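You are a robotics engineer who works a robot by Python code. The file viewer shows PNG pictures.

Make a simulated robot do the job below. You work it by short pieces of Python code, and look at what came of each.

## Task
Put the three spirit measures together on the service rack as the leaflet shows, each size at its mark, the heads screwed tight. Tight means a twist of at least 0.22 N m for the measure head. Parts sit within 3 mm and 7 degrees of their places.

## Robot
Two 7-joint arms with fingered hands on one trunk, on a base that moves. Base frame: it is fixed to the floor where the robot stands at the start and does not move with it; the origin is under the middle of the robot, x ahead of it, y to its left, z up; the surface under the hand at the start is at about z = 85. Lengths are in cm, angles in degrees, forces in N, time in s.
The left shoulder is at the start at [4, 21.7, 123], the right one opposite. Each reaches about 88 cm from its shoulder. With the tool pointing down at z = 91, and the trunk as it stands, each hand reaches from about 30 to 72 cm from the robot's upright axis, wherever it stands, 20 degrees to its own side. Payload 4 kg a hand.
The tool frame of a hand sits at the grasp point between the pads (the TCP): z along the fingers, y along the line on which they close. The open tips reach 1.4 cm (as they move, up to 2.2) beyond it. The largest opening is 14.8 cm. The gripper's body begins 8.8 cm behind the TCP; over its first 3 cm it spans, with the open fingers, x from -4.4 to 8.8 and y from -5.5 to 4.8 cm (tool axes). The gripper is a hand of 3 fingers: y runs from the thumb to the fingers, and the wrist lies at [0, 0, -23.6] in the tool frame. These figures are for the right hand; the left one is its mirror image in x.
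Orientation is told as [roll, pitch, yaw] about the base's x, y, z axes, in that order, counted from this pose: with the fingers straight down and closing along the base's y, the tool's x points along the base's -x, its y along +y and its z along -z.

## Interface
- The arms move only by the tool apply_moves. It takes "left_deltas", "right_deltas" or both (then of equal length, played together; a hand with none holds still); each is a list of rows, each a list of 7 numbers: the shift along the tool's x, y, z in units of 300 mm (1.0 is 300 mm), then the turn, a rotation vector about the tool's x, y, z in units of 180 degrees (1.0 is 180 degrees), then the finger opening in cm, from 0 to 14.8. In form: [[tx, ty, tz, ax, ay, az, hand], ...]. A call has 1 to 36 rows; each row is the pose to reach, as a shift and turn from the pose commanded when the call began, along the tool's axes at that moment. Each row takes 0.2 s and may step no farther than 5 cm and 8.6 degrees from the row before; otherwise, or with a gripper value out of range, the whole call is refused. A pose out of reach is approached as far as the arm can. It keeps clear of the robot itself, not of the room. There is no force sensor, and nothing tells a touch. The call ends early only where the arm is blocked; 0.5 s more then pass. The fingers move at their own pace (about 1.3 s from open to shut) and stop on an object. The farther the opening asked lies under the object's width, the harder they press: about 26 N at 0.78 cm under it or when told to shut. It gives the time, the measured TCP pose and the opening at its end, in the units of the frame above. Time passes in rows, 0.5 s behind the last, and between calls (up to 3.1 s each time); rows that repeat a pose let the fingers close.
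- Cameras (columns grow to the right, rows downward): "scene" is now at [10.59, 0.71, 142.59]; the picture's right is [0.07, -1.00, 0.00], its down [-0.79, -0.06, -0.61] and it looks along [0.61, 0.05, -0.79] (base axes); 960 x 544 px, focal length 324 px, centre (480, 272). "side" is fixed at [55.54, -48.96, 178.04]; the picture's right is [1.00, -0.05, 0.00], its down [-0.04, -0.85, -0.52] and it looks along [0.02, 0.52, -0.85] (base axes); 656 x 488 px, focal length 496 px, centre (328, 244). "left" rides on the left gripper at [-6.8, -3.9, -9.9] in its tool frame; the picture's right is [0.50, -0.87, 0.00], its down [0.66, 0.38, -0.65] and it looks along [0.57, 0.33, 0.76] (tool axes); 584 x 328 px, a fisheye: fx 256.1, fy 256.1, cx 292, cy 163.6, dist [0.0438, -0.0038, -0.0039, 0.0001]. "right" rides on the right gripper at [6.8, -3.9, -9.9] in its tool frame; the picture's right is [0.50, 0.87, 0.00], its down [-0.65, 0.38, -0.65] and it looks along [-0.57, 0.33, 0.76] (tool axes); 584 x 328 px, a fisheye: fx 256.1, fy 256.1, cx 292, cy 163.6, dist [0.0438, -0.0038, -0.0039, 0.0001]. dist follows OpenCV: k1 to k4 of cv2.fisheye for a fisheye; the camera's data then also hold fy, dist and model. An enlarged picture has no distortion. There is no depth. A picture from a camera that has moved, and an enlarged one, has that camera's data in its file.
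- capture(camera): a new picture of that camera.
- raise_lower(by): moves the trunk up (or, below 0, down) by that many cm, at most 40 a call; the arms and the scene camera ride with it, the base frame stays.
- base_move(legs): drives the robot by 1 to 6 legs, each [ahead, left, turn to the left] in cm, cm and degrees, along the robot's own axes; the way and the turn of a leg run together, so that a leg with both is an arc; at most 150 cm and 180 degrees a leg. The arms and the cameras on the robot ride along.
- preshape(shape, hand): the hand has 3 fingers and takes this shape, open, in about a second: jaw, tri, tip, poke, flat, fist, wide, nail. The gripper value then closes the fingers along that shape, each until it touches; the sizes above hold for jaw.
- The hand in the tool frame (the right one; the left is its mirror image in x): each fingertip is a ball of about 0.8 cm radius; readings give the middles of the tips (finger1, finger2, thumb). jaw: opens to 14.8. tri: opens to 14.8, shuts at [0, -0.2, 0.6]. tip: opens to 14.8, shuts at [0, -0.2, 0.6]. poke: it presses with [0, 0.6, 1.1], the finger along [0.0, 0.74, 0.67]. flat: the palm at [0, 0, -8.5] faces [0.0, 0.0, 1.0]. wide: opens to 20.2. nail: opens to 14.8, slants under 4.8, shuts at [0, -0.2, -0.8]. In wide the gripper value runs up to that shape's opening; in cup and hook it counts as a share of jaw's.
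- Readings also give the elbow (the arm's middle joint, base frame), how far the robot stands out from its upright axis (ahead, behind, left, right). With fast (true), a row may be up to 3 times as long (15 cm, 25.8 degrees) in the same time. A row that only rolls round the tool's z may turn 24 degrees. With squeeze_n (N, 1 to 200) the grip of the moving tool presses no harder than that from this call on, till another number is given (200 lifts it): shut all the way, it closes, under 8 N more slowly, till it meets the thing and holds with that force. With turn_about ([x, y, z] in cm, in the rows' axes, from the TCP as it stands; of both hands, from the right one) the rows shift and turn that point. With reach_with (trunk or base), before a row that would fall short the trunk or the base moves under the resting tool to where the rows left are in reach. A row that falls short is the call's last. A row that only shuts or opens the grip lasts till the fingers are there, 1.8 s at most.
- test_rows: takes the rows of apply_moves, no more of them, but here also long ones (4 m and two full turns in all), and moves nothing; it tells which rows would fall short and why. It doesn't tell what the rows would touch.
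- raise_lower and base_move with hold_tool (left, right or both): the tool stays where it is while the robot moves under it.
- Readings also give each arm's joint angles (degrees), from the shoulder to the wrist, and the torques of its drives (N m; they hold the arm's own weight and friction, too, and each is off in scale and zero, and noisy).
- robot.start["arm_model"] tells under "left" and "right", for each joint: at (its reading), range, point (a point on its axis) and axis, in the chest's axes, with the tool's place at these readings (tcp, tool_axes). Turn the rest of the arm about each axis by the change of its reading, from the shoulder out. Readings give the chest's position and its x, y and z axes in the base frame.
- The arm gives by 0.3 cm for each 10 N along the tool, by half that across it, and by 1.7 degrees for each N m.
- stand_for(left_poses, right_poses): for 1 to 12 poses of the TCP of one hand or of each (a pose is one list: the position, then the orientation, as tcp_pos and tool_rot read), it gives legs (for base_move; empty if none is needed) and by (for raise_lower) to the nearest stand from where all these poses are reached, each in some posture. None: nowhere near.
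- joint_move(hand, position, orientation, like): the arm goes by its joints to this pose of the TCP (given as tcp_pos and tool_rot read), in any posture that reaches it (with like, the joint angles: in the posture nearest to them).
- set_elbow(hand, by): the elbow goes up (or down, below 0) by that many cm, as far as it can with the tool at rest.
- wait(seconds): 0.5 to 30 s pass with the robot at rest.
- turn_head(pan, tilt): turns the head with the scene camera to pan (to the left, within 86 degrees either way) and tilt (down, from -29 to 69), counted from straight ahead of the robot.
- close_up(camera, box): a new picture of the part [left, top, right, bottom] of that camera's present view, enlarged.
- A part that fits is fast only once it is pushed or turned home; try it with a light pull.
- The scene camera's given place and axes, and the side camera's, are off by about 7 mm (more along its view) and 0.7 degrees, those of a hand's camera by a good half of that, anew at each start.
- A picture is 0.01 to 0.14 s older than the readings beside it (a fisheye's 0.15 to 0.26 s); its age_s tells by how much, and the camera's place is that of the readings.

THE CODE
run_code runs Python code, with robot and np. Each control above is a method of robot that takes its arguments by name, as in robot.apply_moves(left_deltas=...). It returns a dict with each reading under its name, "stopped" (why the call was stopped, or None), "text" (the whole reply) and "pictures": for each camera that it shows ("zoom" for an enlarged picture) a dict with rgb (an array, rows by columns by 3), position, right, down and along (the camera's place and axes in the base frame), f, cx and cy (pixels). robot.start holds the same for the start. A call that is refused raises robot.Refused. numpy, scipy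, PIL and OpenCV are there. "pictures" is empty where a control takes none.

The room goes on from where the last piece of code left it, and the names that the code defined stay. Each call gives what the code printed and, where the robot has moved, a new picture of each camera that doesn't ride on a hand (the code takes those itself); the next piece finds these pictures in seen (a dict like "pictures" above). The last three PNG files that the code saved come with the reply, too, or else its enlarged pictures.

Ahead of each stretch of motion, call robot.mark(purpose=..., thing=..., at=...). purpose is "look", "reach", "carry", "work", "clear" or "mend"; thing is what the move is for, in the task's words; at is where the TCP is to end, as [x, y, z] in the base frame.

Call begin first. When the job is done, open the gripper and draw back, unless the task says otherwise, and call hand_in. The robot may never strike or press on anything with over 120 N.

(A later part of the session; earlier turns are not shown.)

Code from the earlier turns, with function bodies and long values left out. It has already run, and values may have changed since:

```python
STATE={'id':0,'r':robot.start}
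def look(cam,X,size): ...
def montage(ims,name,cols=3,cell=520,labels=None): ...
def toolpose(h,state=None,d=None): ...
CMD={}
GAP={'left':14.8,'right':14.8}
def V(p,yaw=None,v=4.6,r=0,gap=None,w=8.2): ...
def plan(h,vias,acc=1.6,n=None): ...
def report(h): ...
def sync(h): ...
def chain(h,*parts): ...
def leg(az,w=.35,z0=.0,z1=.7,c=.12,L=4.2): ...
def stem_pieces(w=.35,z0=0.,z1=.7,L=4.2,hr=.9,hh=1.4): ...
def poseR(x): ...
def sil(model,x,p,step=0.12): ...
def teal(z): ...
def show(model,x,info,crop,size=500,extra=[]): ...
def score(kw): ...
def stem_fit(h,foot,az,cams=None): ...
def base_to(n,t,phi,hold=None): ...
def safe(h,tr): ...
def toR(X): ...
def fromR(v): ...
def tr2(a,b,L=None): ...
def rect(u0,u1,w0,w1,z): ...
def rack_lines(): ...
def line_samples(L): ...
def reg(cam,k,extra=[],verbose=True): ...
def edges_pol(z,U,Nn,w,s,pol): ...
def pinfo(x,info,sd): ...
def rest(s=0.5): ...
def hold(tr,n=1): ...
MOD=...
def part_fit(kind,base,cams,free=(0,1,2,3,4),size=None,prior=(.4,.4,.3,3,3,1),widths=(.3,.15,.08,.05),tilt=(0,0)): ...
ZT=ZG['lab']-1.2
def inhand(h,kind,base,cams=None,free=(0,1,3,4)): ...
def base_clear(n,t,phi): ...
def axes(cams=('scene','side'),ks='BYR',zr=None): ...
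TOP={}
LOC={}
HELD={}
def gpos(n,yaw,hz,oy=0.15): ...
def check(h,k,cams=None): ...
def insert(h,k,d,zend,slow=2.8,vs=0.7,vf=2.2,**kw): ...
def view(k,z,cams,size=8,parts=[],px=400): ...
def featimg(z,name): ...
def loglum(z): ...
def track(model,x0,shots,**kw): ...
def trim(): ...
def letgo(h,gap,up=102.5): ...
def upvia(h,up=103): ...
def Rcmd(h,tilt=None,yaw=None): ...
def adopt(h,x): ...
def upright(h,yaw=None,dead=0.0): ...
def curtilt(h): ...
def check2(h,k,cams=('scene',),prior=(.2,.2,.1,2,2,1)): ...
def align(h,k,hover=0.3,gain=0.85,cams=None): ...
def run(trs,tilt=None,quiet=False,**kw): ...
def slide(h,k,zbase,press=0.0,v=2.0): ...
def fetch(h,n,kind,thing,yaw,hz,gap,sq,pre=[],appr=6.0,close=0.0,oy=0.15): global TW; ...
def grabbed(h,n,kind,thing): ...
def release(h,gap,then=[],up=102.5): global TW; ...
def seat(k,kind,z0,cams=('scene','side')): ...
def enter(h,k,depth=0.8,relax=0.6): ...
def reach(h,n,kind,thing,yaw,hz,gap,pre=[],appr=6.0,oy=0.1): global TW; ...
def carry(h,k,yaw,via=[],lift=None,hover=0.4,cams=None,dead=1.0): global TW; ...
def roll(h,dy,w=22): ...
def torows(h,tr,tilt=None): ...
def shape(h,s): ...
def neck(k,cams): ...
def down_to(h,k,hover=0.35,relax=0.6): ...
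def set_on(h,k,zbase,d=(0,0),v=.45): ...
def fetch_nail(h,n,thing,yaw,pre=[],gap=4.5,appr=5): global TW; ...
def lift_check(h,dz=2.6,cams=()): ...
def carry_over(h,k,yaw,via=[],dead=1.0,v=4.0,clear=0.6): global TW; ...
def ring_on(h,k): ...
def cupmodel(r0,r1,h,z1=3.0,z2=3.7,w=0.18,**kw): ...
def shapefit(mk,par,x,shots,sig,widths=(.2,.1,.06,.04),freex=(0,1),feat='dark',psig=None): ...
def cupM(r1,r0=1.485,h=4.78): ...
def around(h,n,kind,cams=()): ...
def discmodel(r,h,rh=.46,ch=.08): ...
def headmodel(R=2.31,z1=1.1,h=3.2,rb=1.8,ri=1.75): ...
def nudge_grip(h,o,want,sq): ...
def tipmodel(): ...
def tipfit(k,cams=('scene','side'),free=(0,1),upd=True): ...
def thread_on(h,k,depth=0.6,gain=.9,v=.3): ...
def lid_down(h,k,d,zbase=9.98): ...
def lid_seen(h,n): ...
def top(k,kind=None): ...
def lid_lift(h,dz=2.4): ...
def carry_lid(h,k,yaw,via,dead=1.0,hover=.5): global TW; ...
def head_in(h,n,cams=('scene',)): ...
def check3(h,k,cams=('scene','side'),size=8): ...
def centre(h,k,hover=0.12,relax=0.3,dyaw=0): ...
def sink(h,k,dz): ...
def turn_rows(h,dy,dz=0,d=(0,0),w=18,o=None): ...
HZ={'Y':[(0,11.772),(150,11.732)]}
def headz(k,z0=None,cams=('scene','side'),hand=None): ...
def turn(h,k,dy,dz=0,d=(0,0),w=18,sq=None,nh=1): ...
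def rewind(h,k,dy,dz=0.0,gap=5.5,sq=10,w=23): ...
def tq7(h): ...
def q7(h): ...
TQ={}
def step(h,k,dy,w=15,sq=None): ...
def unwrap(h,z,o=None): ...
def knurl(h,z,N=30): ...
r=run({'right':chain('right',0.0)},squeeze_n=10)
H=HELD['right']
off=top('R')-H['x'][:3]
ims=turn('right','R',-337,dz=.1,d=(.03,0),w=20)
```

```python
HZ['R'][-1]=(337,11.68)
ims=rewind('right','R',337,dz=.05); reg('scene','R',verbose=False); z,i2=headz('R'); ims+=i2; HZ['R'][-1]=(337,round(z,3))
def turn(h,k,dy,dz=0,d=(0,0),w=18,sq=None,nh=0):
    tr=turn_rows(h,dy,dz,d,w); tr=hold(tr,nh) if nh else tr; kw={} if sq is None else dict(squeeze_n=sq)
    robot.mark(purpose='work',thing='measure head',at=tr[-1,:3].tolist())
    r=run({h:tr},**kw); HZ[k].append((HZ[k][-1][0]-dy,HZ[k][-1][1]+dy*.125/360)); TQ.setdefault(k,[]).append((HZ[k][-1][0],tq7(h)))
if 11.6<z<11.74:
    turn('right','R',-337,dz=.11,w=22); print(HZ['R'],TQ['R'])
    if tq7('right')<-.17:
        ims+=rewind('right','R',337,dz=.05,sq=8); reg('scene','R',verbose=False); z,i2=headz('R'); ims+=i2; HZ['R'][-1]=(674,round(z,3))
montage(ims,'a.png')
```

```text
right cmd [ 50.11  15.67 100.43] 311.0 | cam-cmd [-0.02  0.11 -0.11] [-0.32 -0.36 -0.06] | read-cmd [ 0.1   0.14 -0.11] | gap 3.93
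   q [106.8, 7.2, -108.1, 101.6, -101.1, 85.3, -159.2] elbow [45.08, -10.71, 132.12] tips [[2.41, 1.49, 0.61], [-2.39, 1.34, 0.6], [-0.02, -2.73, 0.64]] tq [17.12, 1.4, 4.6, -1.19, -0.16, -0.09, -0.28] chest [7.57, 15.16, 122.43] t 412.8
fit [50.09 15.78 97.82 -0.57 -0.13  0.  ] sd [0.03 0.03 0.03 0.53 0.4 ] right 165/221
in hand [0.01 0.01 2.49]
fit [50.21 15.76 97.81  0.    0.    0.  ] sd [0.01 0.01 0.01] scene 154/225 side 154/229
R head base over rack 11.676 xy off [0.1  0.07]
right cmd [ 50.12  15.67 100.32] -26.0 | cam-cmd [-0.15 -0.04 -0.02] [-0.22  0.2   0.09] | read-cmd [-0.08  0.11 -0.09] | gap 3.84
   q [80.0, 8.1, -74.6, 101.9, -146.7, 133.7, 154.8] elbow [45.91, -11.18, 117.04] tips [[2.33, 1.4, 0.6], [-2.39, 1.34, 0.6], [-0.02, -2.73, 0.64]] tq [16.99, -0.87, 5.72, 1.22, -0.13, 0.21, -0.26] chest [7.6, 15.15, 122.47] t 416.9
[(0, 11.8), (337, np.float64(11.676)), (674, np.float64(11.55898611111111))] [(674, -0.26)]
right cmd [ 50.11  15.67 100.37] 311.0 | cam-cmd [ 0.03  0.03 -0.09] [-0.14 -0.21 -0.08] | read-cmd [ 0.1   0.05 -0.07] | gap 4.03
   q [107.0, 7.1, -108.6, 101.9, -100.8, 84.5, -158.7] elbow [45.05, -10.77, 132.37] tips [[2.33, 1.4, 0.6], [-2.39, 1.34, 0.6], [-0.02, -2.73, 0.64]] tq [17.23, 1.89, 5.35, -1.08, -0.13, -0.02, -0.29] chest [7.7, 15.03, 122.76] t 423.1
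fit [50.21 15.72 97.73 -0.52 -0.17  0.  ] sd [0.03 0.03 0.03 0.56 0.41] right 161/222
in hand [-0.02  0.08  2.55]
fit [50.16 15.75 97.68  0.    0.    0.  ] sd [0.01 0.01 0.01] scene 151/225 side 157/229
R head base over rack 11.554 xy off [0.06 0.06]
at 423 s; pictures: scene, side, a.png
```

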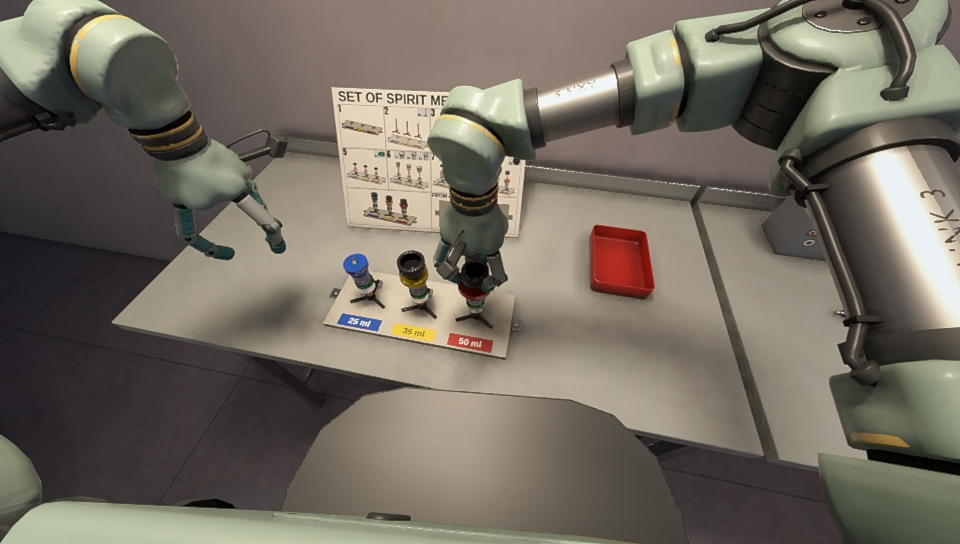

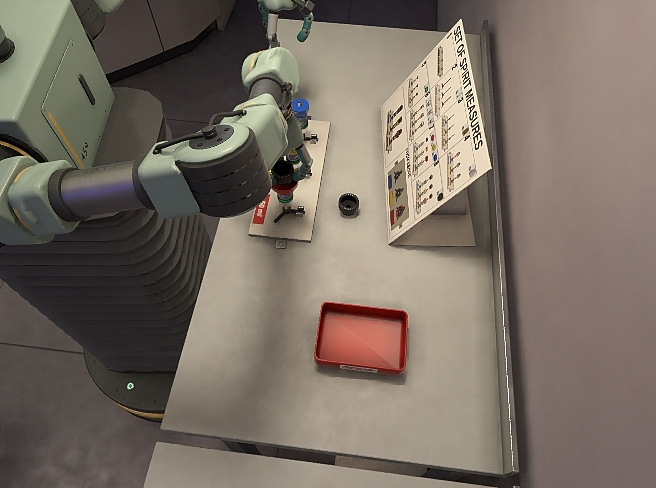

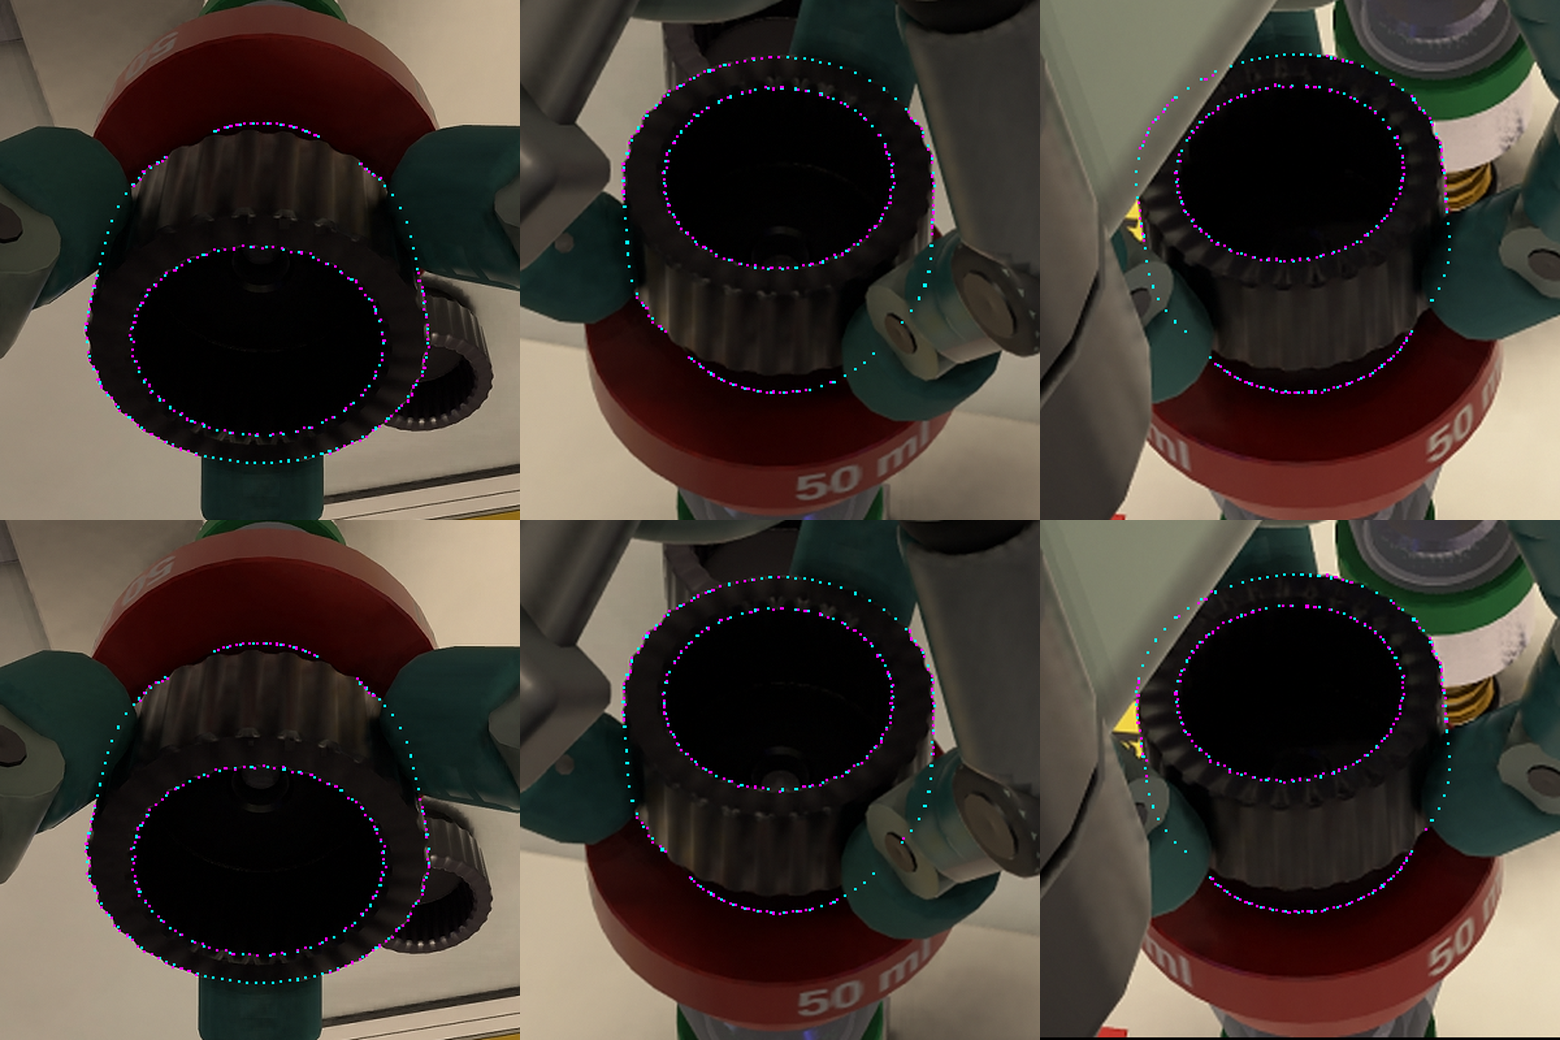

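```python
turn('right','R',-337,dz=.11,w=22); print(TQ['R']); ims=[]
if tq7('right')<-.17:
    ims+=rewind('right','R',285,dz=.05,sq=10); reg('scene','R',verbose=False); z,i2=headz('R'); ims+=i2; HZ['R'][-1]=(1011,round(z,3))
    KN=[look('right',np.r_[TOP['R'][:2],99.5],8)]; print(knurl('right',KN[-1],28)[0])
    t=step('right','R',-155,w=20); KN.append(look('right',np.r_[TOP['R'][:2],99.5],8)); print(knurl('right',KN[-1],28)[0])
montage(ims,'a.png')
```

```text
right cmd [ 50.13  15.65 100.26] -26.0 | cam-cmd [-0.1  -0.02 -0.17] [-0.27 -0.14 -0.09] | read-cmd [ 0.02  0.09 -0.16] | gap 4.03
   q [80.6, 8.1, -75.6, 101.9, -145.4, 132.3, 156.2] elbow [46.03, -11.25, 117.05] tips [[2.33, 1.4, 0.6], [-2.5, 1.37, 0.58], [-0.02, -2.73, 0.64]] tq [16.75, 0.45, 5.52, 0.9, -0.15, -0.09, -0.3] chest [7.64, 15.03, 122.5] t 427.2
[(674, -0.26), (1011, -0.3)]
right cmd [ 50.11  15.74 100.31] 259.0 | cam-cmd [-0.    0.21 -0.05] [-0.01 -0.08  0.19] | read-cmd [-0.04  0.16 -0.11] | gap 3.82
   q [104.7, 7.8, -106.0, 101.8, -104.0, 87.7, -107.6] elbow [45.31, -11.05, 131.15] tips [[2.33, 1.4, 0.6], [-2.46, 1.55, 0.62], [0.01, -2.76, 0.63]] tq [16.84, 1.52, 5.24, -1.73, -0.18, -0.03, -0.32] chest [7.62, 15.08, 122.72] t 432.9
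fit [50.13 15.83 97.56 -0.6   0.24  0.  ] sd [0.03 0.03 0.03 0.4  0.59] right 165/222
in hand [-0.11  0.05  2.7 ]
fit [50.12 15.71 97.57  0.    0.    0.  ] sd [0.01 0.01 0.02] scene 106/225 side 78/229
R head base over rack 11.444 xy off [0.01 0.02]
[6.26, 0.103, -0.53, 0.091]
turned 1166 tq7 -0.27 q7 40.9 gap 3.96 tips [[2.33, 1.4], [-2.4, 1.47], [0.01, -2.76]]
[-4.25, 0.133, 2.17, 0.122]
at 435 s; pictures: scene, side, a.png
```

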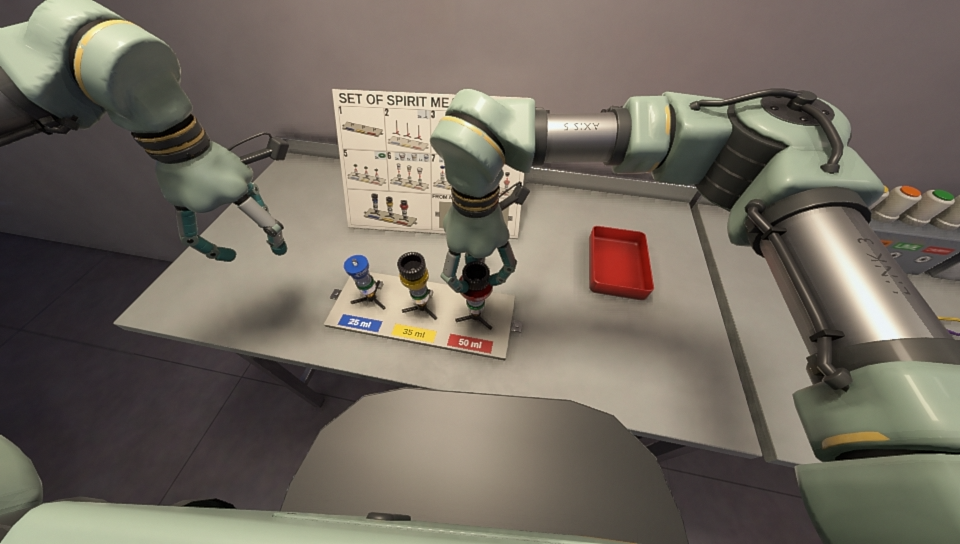

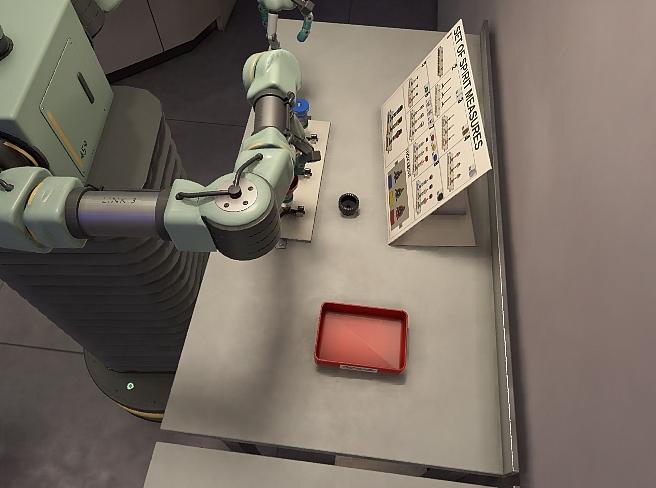

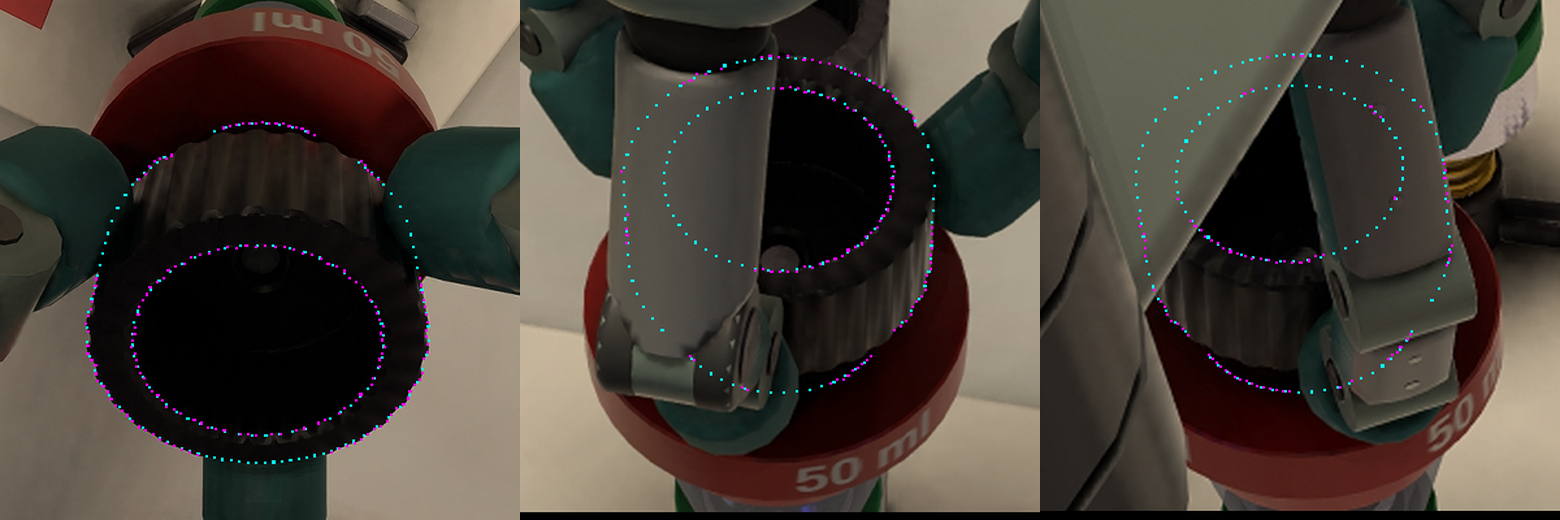

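```python
def finish(h,k,idle,first=50,aim=.37,lim=163):
    sg=1
    t=step(h,k,-first,w=15); KN.append(look(h,np.r_[TOP[k][:2],99.5],8)); print(knurl(h,KN[-1],28)[0])
    for i in range(4):
        T=abs(t-idle)
        if T>aim-.035: break
        room=lim-abs(q7(h)); dy=min(55,(aim-T)/.0038,room/0.95)
        if dy<6: print('end of stroke'); break
        t=step(h,k,-dy,w=15); KN.append(look(h,np.r_[TOP[k][:2],99.5],8)); print(knurl(h,KN[-1],28)[0])
    print(TQ[k])
finish('right','R',-.275,first=55)
montage(KN[-3:],'a.png')
```

```text
turned 1221 tq7 0.01 q7 91.0 gap 3.9 tips [[2.4, 1.25], [-2.4, 1.47], [0.01, -2.76]]
[-2.21, 0.093, 4.14, 0.123]
turned 1243.3684210526317 tq7 0.14 q7 110.7 gap 3.99 tips [[2.4, 1.25], [-2.4, 1.47], [0.01, -2.76]]
[-0.72, 0.051, 5.07, 0.1]
[(674, -0.26), (1011, -0.3), (1166, -0.27), (1221, 0.01), (1243.3684210526317, 0.14)]
at 438 s; pictures: scene, side, a.png
```

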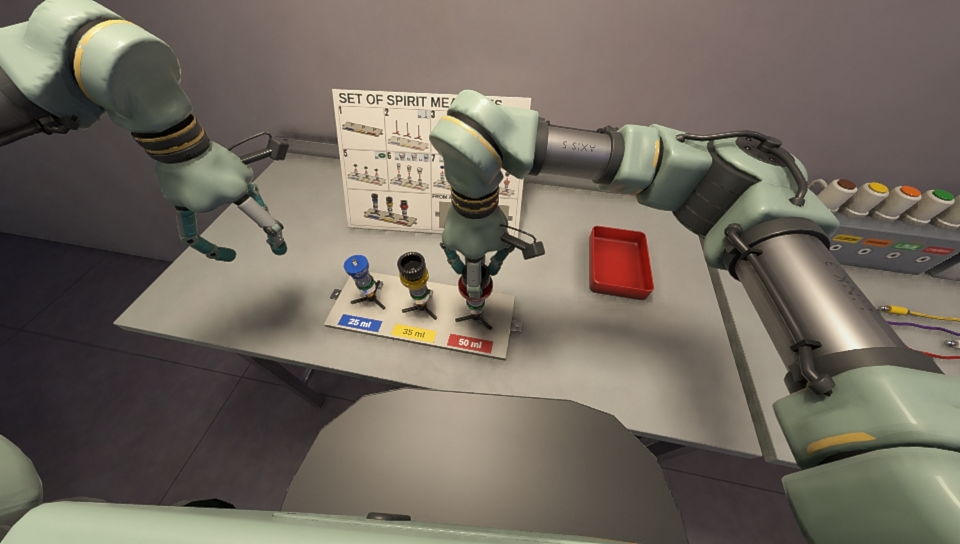

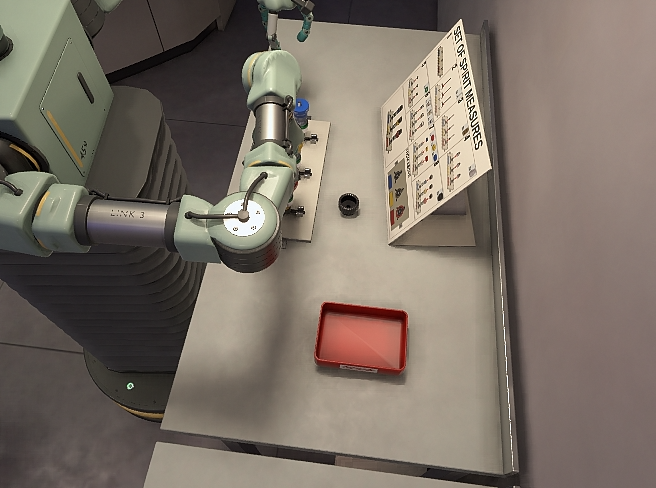

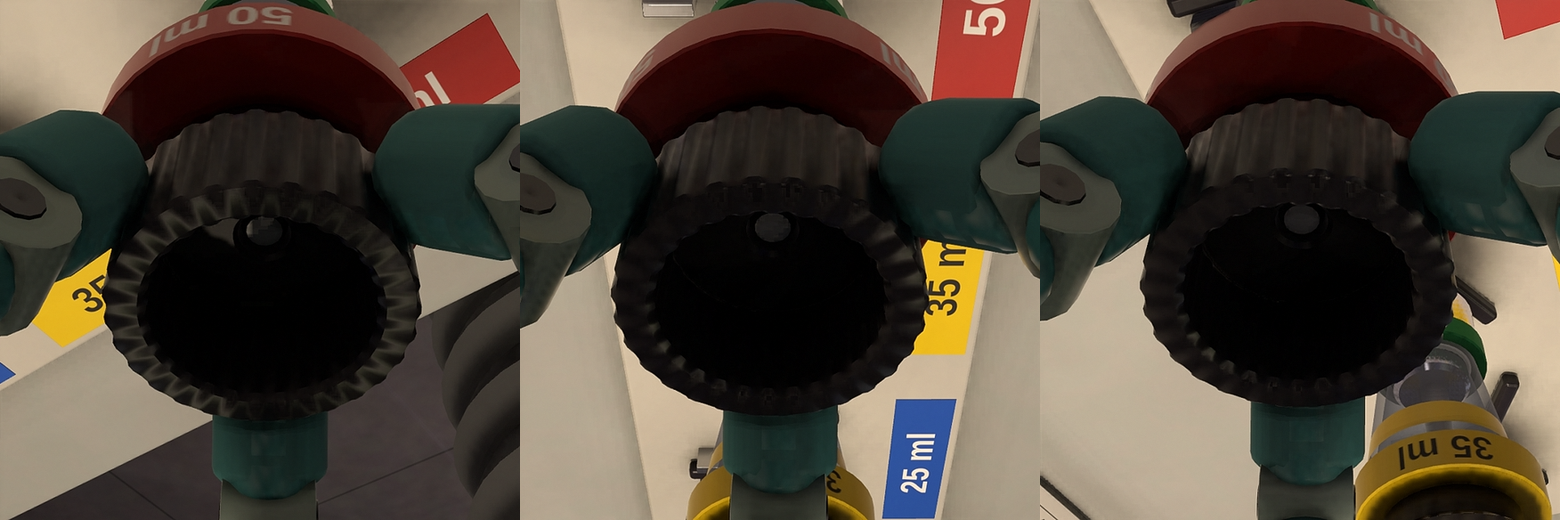

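```python
letgo('right',6.2,104.6)
sync('right'); sync('left'); pr=CMD['right']['p'].copy()
trR=plan('right',[V(np.r_[pr[:2],105.5],r=1.8,v=3.5),V([44,-17,108],40,v=4.4)])
g=gpos('headL',90,2.85,0.12)
trL=hold(plan('left',[V([63,31,104.5],40,r=8,v=4.2,gap=6.2),V(np.r_[g[:2],ZT+9.5],90,r=3.5,gap=6.2),V(g+[0,0,.7],v=2.5),V(g,v=.5)]),2)
safe('right',trR); safe('left',trL)
n=max(len(trR),len(trL)); a=np.r_[trR,np.repeat(trR[-1:],n-len(trR),0)]; b=np.r_[trL,np.repeat(trL[-1:],n-len(trL),0)]; print(n,'least hand distance',np.linalg.norm(a[:,:2]-b[:,:2],axis=1).min())
robot.mark(purpose='reach',thing='measure head',at=g.tolist())
run({'right':trR,'left':trL},tilt=[0,0])
p,R=toolpose('left'); x,info=part_fit('head',np.r_[LOC['headL'],ZT],['left'],free=(0,1,2),widths=(.35,.2,.1,.06)); print('in tool',R.T@(x[:3]-p))
ims=show(MOD['head'],x,info,(x[:3]+[0,0,1.6],10),400)
reg('scene','Y'); reg('side','Y')
ims+=seat('R','head',11.37,('scene','side'))+seat('R','discR',10.24,('scene','side'))
montage(ims,'a.png',cols=5,cell=320)
```

```text
22 least hand distance 29.8605570712682
right cmd [ 44. -17. 108.] 40.0 | cam-cmd [-0.2  -0.04  0.21] [-0.17  0.22 -0.06] | read-cmd [-0.16  0.04  0.1 ] | gap 6.07
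   q [99.2, 62.5, -82.7, 125.0, -121.6, 125.0, 66.9] elbow [27.62, -38.71, 126.59] tips [[3.24, 1.93, 0.58], [-3.46, 2.05, 0.64], [0.04, -3.93, 0.58]] tq [10.99, -0.81, 4.73, -0.75, -0.08, -0.14, -0.28] chest [7.66, 14.74, 122.87] t 445.0
left cmd [64.25 16.27 87.82] 90.0 | cam-cmd [0.01 0.13 0.18] [-0.19 -0.01 -0.15] | read-cmd [ 0.14 -0.03  0.07] | gap 6.36
   q [73.8, 12.2, -82.1, 70.5, -141.1, 107.4, 26.1] elbow [47.39, 39.3, 113.28] tips [[-3.41, 2.03, 0.53], [3.42, 2.02, 0.6], [0.04, -3.89, 0.5]] tq [20.34, -0.95, 4.45, 3.16, -0.04, -0.1, 0.07] chest [7.66, 14.74, 122.87] t 445.0
fit [64.06 16.49 85.1   0.    0.    0.  ] sd [0.01 0.02 0.03] left 177/221
in tool [-0.08  0.21  2.89]
reg scene [ 0.01 -0.01  0.02] [-0.02 -0.01  0.  ] ['27/56', '29/56', '20/56', '72/72', '72/72', '72/72']
reg side [0.   0.   0.02] [-0.   -0.01 -0.  ] ['43/56', '51/56', '41/56', '53/72', '55/72', '72/72']
fit [50.1  15.71 97.5   0.3  -0.06  0.  ] sd [0.01 0.01 0.01 0.32 0.31] scene 184/222 side 202/229
SEAT R head z 11.36 xy off [-0.02  0.02] tilt [ 0.3  -0.06]
fit [50.07 15.73 96.25 -2.69  4.12  0.  ] sd [0.01 0.01 0.02 0.37 0.45] scene 103/190 side 97/188
SEAT R discR z 10.12 xy off [-0.04  0.03] tilt [-2.69  4.12]
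at 445 s; pictures: scene, side, a.png
```

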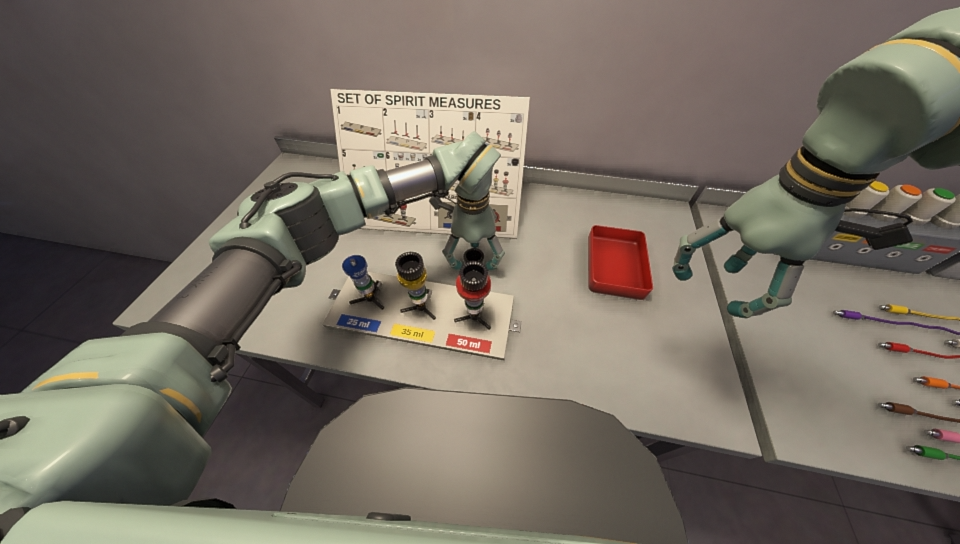

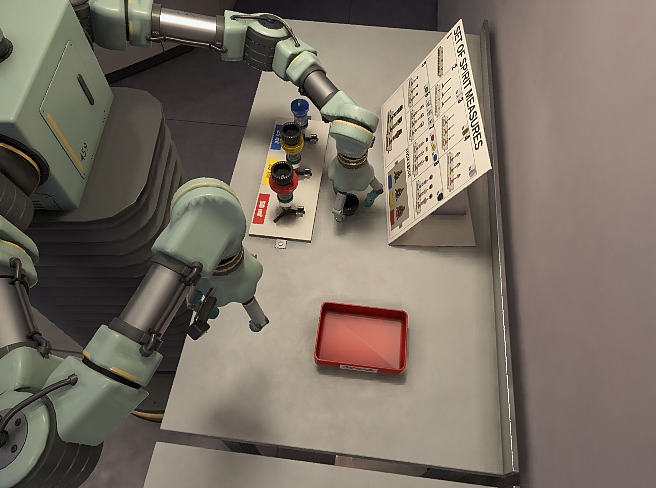

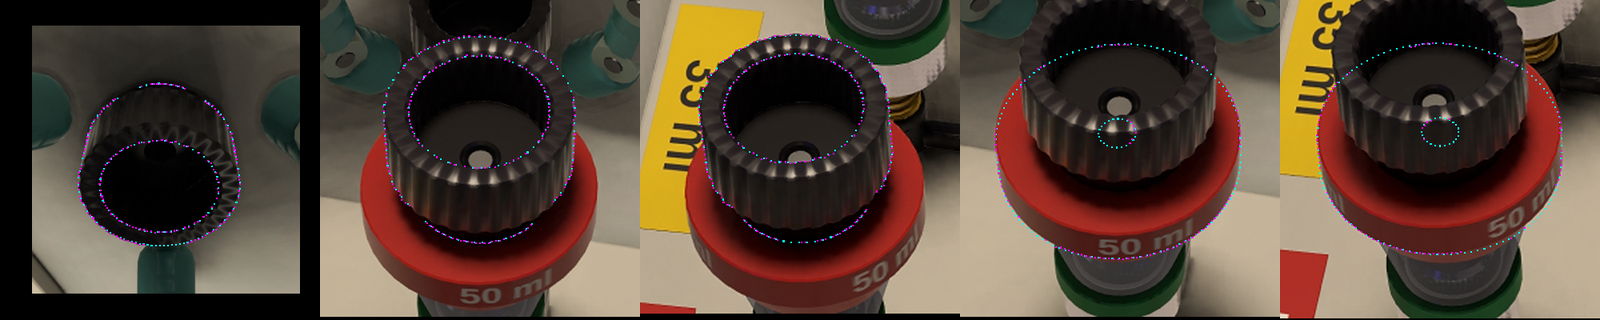

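```python
r=run({'left':chain('left',0.0)},squeeze_n=10)
ims=head_in('left','headL',('side',))[:1]; H=HELD['left']
reg('scene','B',verbose=False); tipfit('B',free=(0,1),upd=True)
if 3.8<r['left_finger_gap']<4.5 and np.hypot(*H['a'][:2])<.06:
    H['o'][2]-=.05; p0=CMD['left']['p']
    ims+=carry_lid('left','B',212,[V(np.r_[p0[:2],99.5],110,r=4,v=3),V([61.5,30,105],165,r=6,v=3.8)],dead=1.5,hover=.5)
montage(ims,'a.png',cols=4,cell=400)
```

```text
left cmd [64.25 16.27 87.82] 90.0 | cam-cmd [0.01 0.1  0.17] [-0.17 -0.03 -0.16] | read-cmd [ 0.13 -0.05  0.06] | gap 4.1
   q [73.8, 12.1, -82.1, 70.5, -141.1, 107.4, 26.1] elbow [47.55, 39.05, 113.18] tips [[-2.45, 1.26, 0.58], [2.49, 1.35, 0.56], [-0.04, -2.78, 0.67]] tq [19.75, -1.11, 5.06, 2.84, -0.07, -0.25, 0.08] chest [7.67, 14.72, 122.87] t 446.6
fit [64.16 16.2  85.02 -1.08  1.05  0.  ] sd [0.03 0.04 0.03 0.59 0.62] left 139/216
in hand [0.16 0.11 2.97] tilt [-1.08  1.05]
fit [64.27 16.13 84.98  0.19  0.18  0.  ] sd [0.03 0.08 0.11 0.39 0.65] side 118/222
fit [53.98 37.27 98.54  0.    0.    0.  ] sd [0.01 0.01] scene 52/54 side 53/58
B tip moved [-0.01  0.    0.  ]
left cmd [ 53.87  37.25 101.96] 212.0 | cam-cmd [ 0.05  0.   -0.15] [-0.98 -1.18  0.35] | read-cmd [ 0.05 -0.04 -0.1 ] | gap 4.15
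   q [78.8, 48.1, -68.3, 111.4, -140.8, 134.0, 137.5] elbow [39.74, 60.04, 118.72] tips [[-2.45, 1.26, 0.58], [2.41, 1.38, 0.65], [0.02, -2.76, 0.51]] tq [14.92, 0.42, 5.36, 1.46, -0.02, -0.27, 0.15] chest [7.65, 14.82, 122.62] t 452.3
fit [53.82 37.19 99.    0.14  1.33  0.  ] sd [0.03 0.03 0.03 0.6  0.39] left 160/219
fit [53.82 37.17 99.    0.14  1.33  0.  ] sd [0.01 0.01] scene 160/242
fit [53.8  37.18 99.    0.14  1.33  0.  ] sd [0.01 0.01] side 156/239
off [ 0.18  0.09 -0.47] miss [0.01 0.01 0.01] tilt [0.14 1.33] in hand [0.07 0.02 2.84]
shift in hand [-0.1  -0.09 -0.07]
at 452 s; pictures: scene, side, a.png
```

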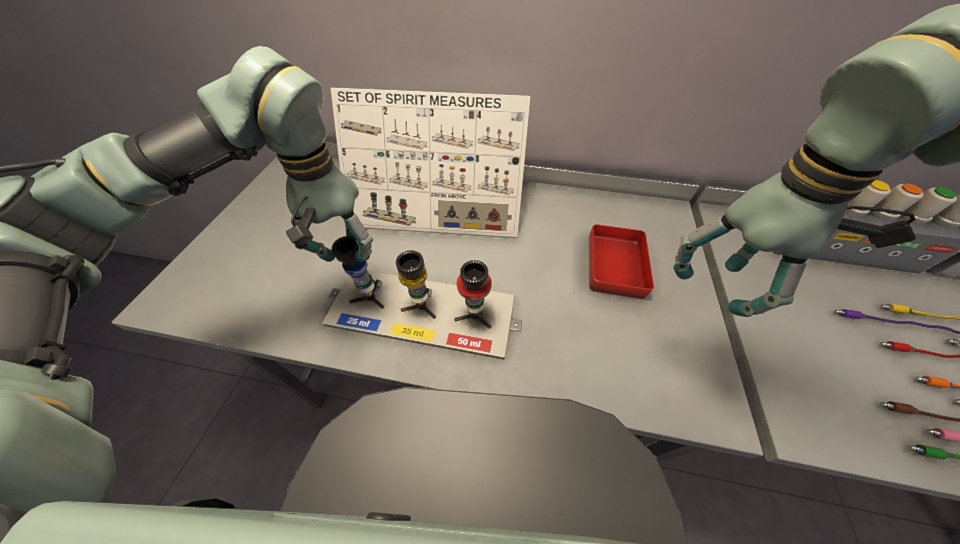

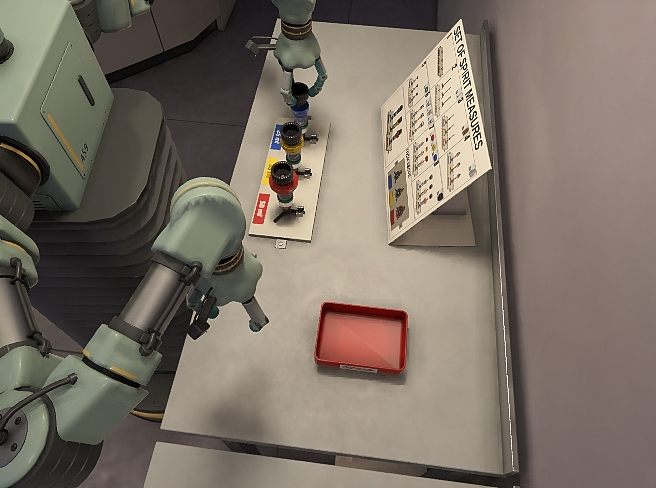

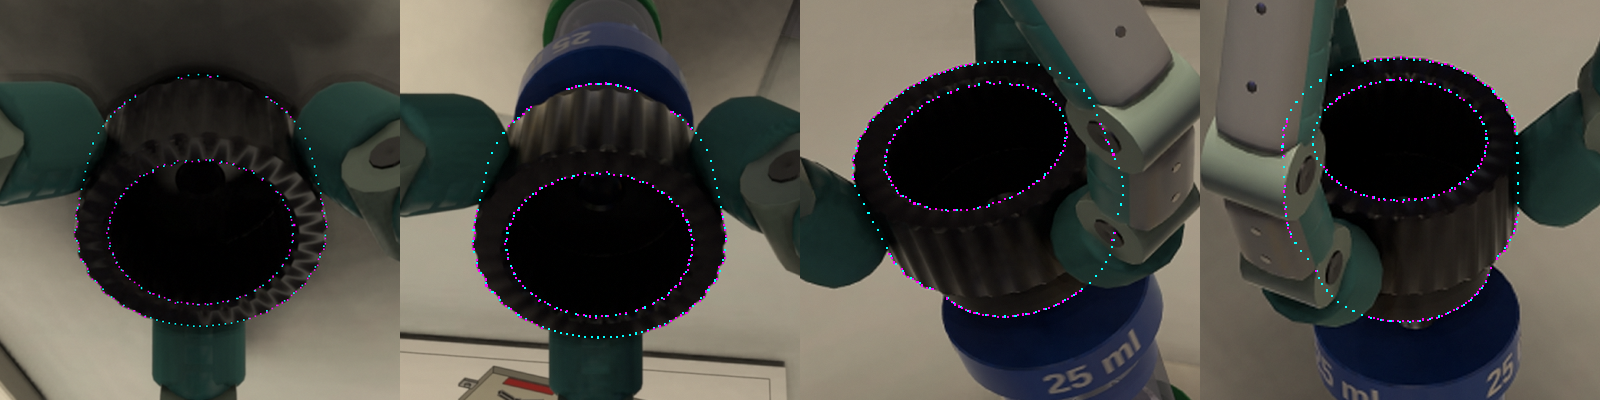

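```python
H=HELD['left']; print(CMD['left'],H['a'],'tilt for upright',upright('left'),upright('left',234))
def centre(h,k,hover=0.12,relax=0.3,dyaw=0,tilt=(0,0)):
    H=HELD[h]; err=toolpose(h)[0]-CMD[h]['p']; p0=sync(h); off=top(k)-H['x'][:3]; y=CMD[h]['yaw']+dyaw
    tg=p0+off+[0,0,hover]+relax*np.clip(err,-.25,.25)+(Rcmd(h)-Rcmd(h,np.array(tilt,float),y))@H['o']; print('err',err,'move',tg-p0)
    robot.mark(purpose='carry',thing=H['thing'],at=tg.tolist())
    run({h:hold(plan(h,[V(tg,y,v=.3,w=7.5)],n=2),2)},tilt=list(tilt)); return check3(h,k)
ims=centre('left','B',hover=.22,relax=.45,dyaw=22); print(H['a']); montage(ims,'a.png')
```

```text
{'p': array([ 53.87,  37.25, 101.96]), 'yaw': np.float64(212.0), 'tilt': array([0.45, 1.59])} [-0. -0. -1.] tilt for upright [0.   0.28] [-0.1   0.26]
err [-0.04 -0.09 -0.11] move [ 0.09  0.05 -0.3 ]
left cmd [ 53.92  37.22 101.55] 234.0 | cam-cmd [ 0.1  -0.16 -0.04] [0.07 0.04 0.1 ] | read-cmd [ 0.03 -0.09 -0.07] | gap 4.05
   q [75.1, 47.7, -63.9, 112.6, -145.8, 137.1, 157.4] elbow [39.76, 60.28, 117.35] tips [[-2.27, 1.36, 0.55], [2.5, 1.4, 0.61], [0.01, -2.81, 0.57]] tq [15.78, 1.42, 5.5, 2.43, 0.07, -0.16, -0.06] chest [7.65, 14.82, 122.62] t 453.8
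fit [54.04 37.09 98.63 -0.22  0.1   0.  ] sd [0.03 0.03 0.03 0.54 0.4 ] left 161/221
fit [54.01 37.09 98.63 -0.22  0.1   0.  ] sd [0.01 0.01] scene 174/242
fit [54.04 37.06 98.63 -0.22  0.1   0.  ] sd [0.01 0.01] side 130/237
off [-0.06  0.18 -0.07] miss [0.01 0.01 0.01] tilt [-0.22  0.1 ] in hand [0.08 0.03 2.87]
[ 0. -0. -1.]
at 454 s; pictures: scene, side, a.png
```

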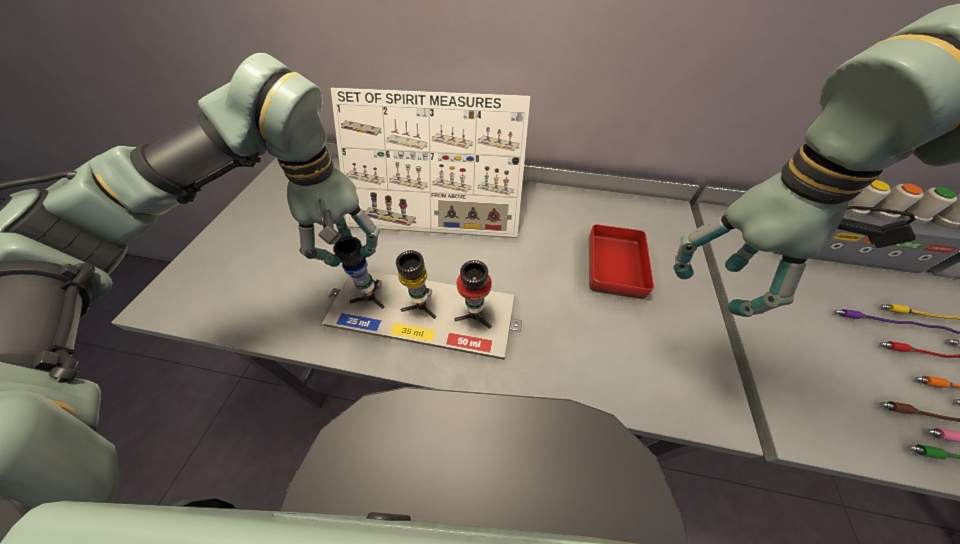

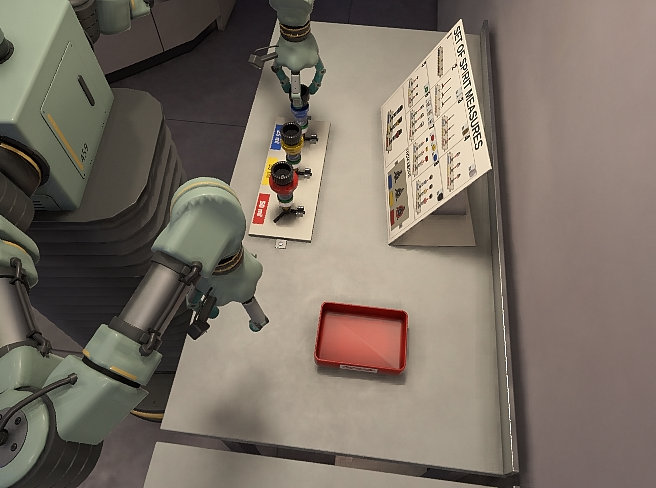

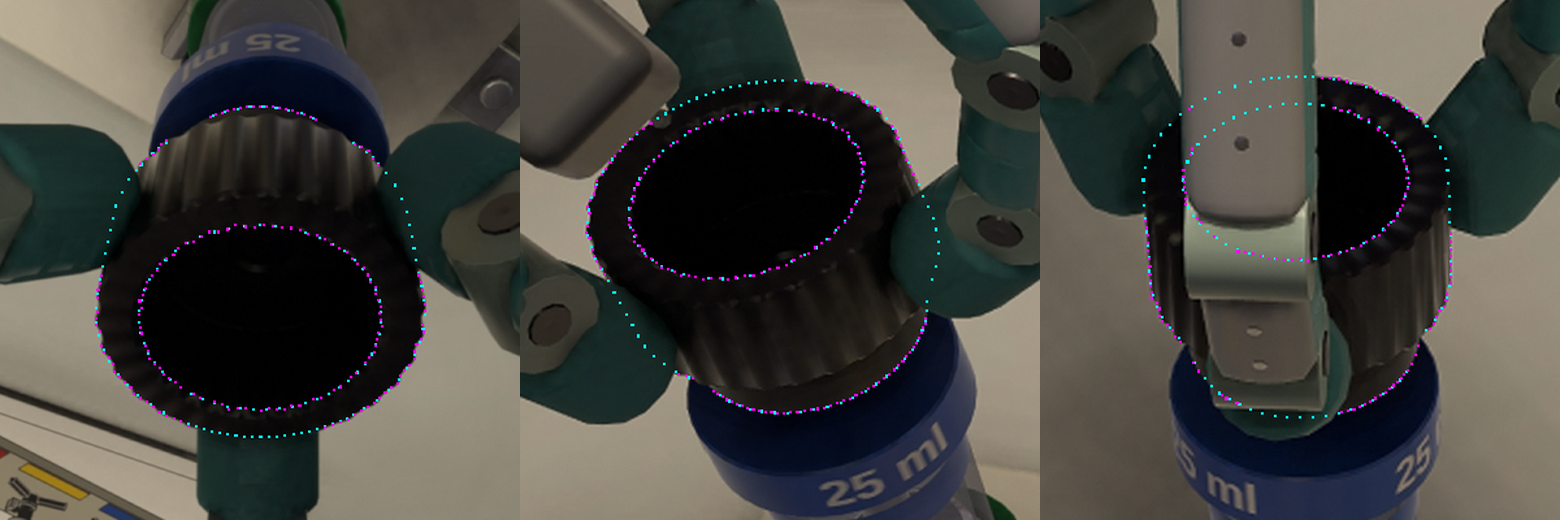

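```python
print(STATE['r']['clock'],CMD['left'],GAP,HZ.keys()); report('left')
ims=check3('left','B'); montage(ims,'a.png')
```

```text
453.8 {'p': array([ 53.92,  37.22, 101.55]), 'yaw': np.float64(234.0), 'tilt': array([0., 0.])} {'left': np.float64(0.0), 'right': np.float64(6.2)} dict_keys(['Y', 'R'])
left cmd [ 53.92  37.22 101.55] 234.0 | cam-cmd [ 0.04 -0.17 -0.05] [0.01 0.02 0.01] | read-cmd [ 0.03 -0.09 -0.07] | gap 4.05
   q [75.1, 47.7, -63.9, 112.6, -145.8, 137.1, 157.4] elbow [39.76, 60.28, 117.35] tips [[-2.27, 1.36, 0.55], [2.5, 1.4, 0.61], [0.01, -2.81, 0.57]] tq [15.78, 1.42, 5.5, 2.43, 0.07, -0.16, -0.06] chest [7.65, 14.82, 122.62] t 453.8
fit [54.04 37.09 98.63 -0.27  0.09  0.  ] sd [0.03 0.03 0.03 0.55 0.4 ] left 159/221
fit [54.01 37.08 98.63 -0.27  0.09  0.  ] sd [0.01 0.01] scene 173/242
fit [54.04 37.06 98.63 -0.27  0.09  0.  ] sd [0.01 0.01] side 131/237
off [-0.06  0.18 -0.07] miss [0.01 0.01 0.01] tilt [-0.27  0.09] in hand [0.08 0.03 2.88]
at 454 s; pictures: a.png
```

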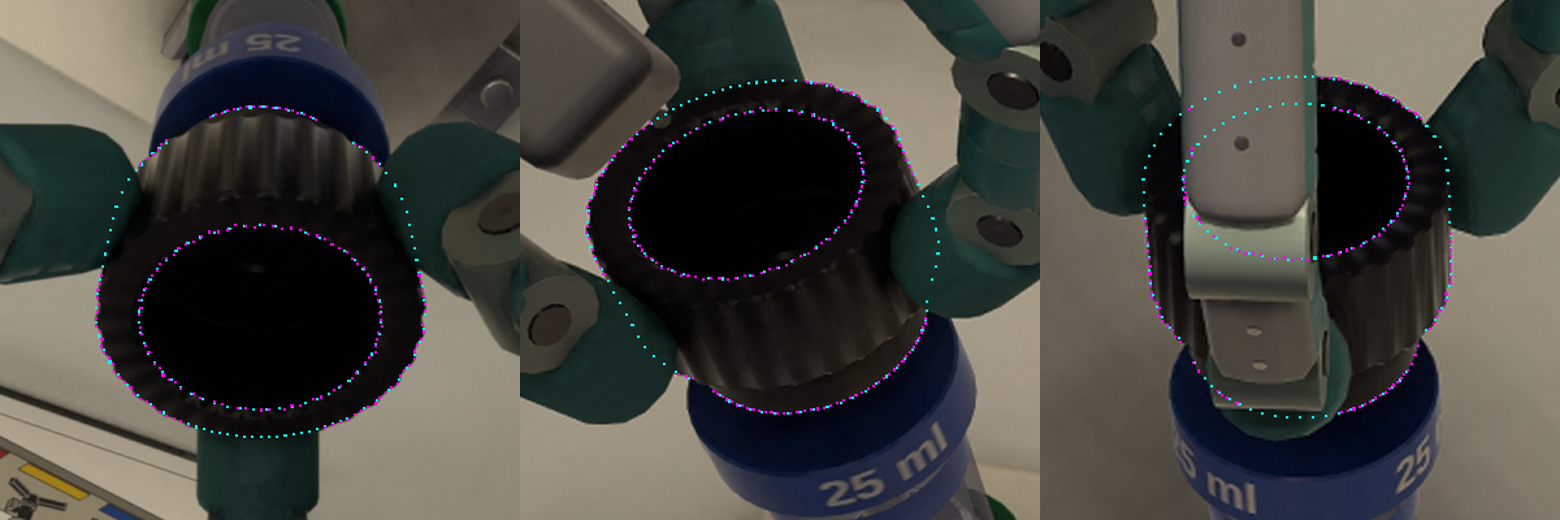

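```python
ims=thread_on('left','B',depth=0.8,gain=.75,v=.25); report('left'); montage(ims,'a.png')
```

```text
fit [53.92 37.27 97.95  0.01 -0.24  0.  ] sd [0.03 0.03 0.03 0.57 0.41] left 159/221
fit [53.86 37.24 97.95  0.01 -0.24  0.  ] sd [0.01 0.01] scene 162/240
fit [53.9  37.22 97.95  0.01 -0.24  0.  ] sd [0.01 0.01] side 126/237
off [0.08 0.01 0.61] miss [0.02 0.02 0.01] tilt [ 0.01 -0.24] in hand [0.08 0.02 2.84]
slip [-0.   -0.01 -0.03] base over rack 11.795739495014544 hand short by 0.15690292809790662
left cmd [ 53.92  37.18 100.63] 234.0 | cam-cmd [-0.07  0.04  0.16] [ 0.11 -0.07  0.02] | read-cmd [0.08 0.08 0.13] | gap 4.06
   q [73.9, 48.1, -63.7, 113.1, -146.0, 136.2, 157.7] elbow [39.18, 60.15, 116.67] tips [[-2.41, 1.32, 0.64], [2.33, 1.4, 0.56], [0.01, -2.81, 0.57]] tq [14.71, 2.15, 4.27, 1.51, 0.18, -0.05, 0.0] chest [7.62, 14.8, 122.62] t 455.3
at 455 s; pictures: scene, side, a.png
```

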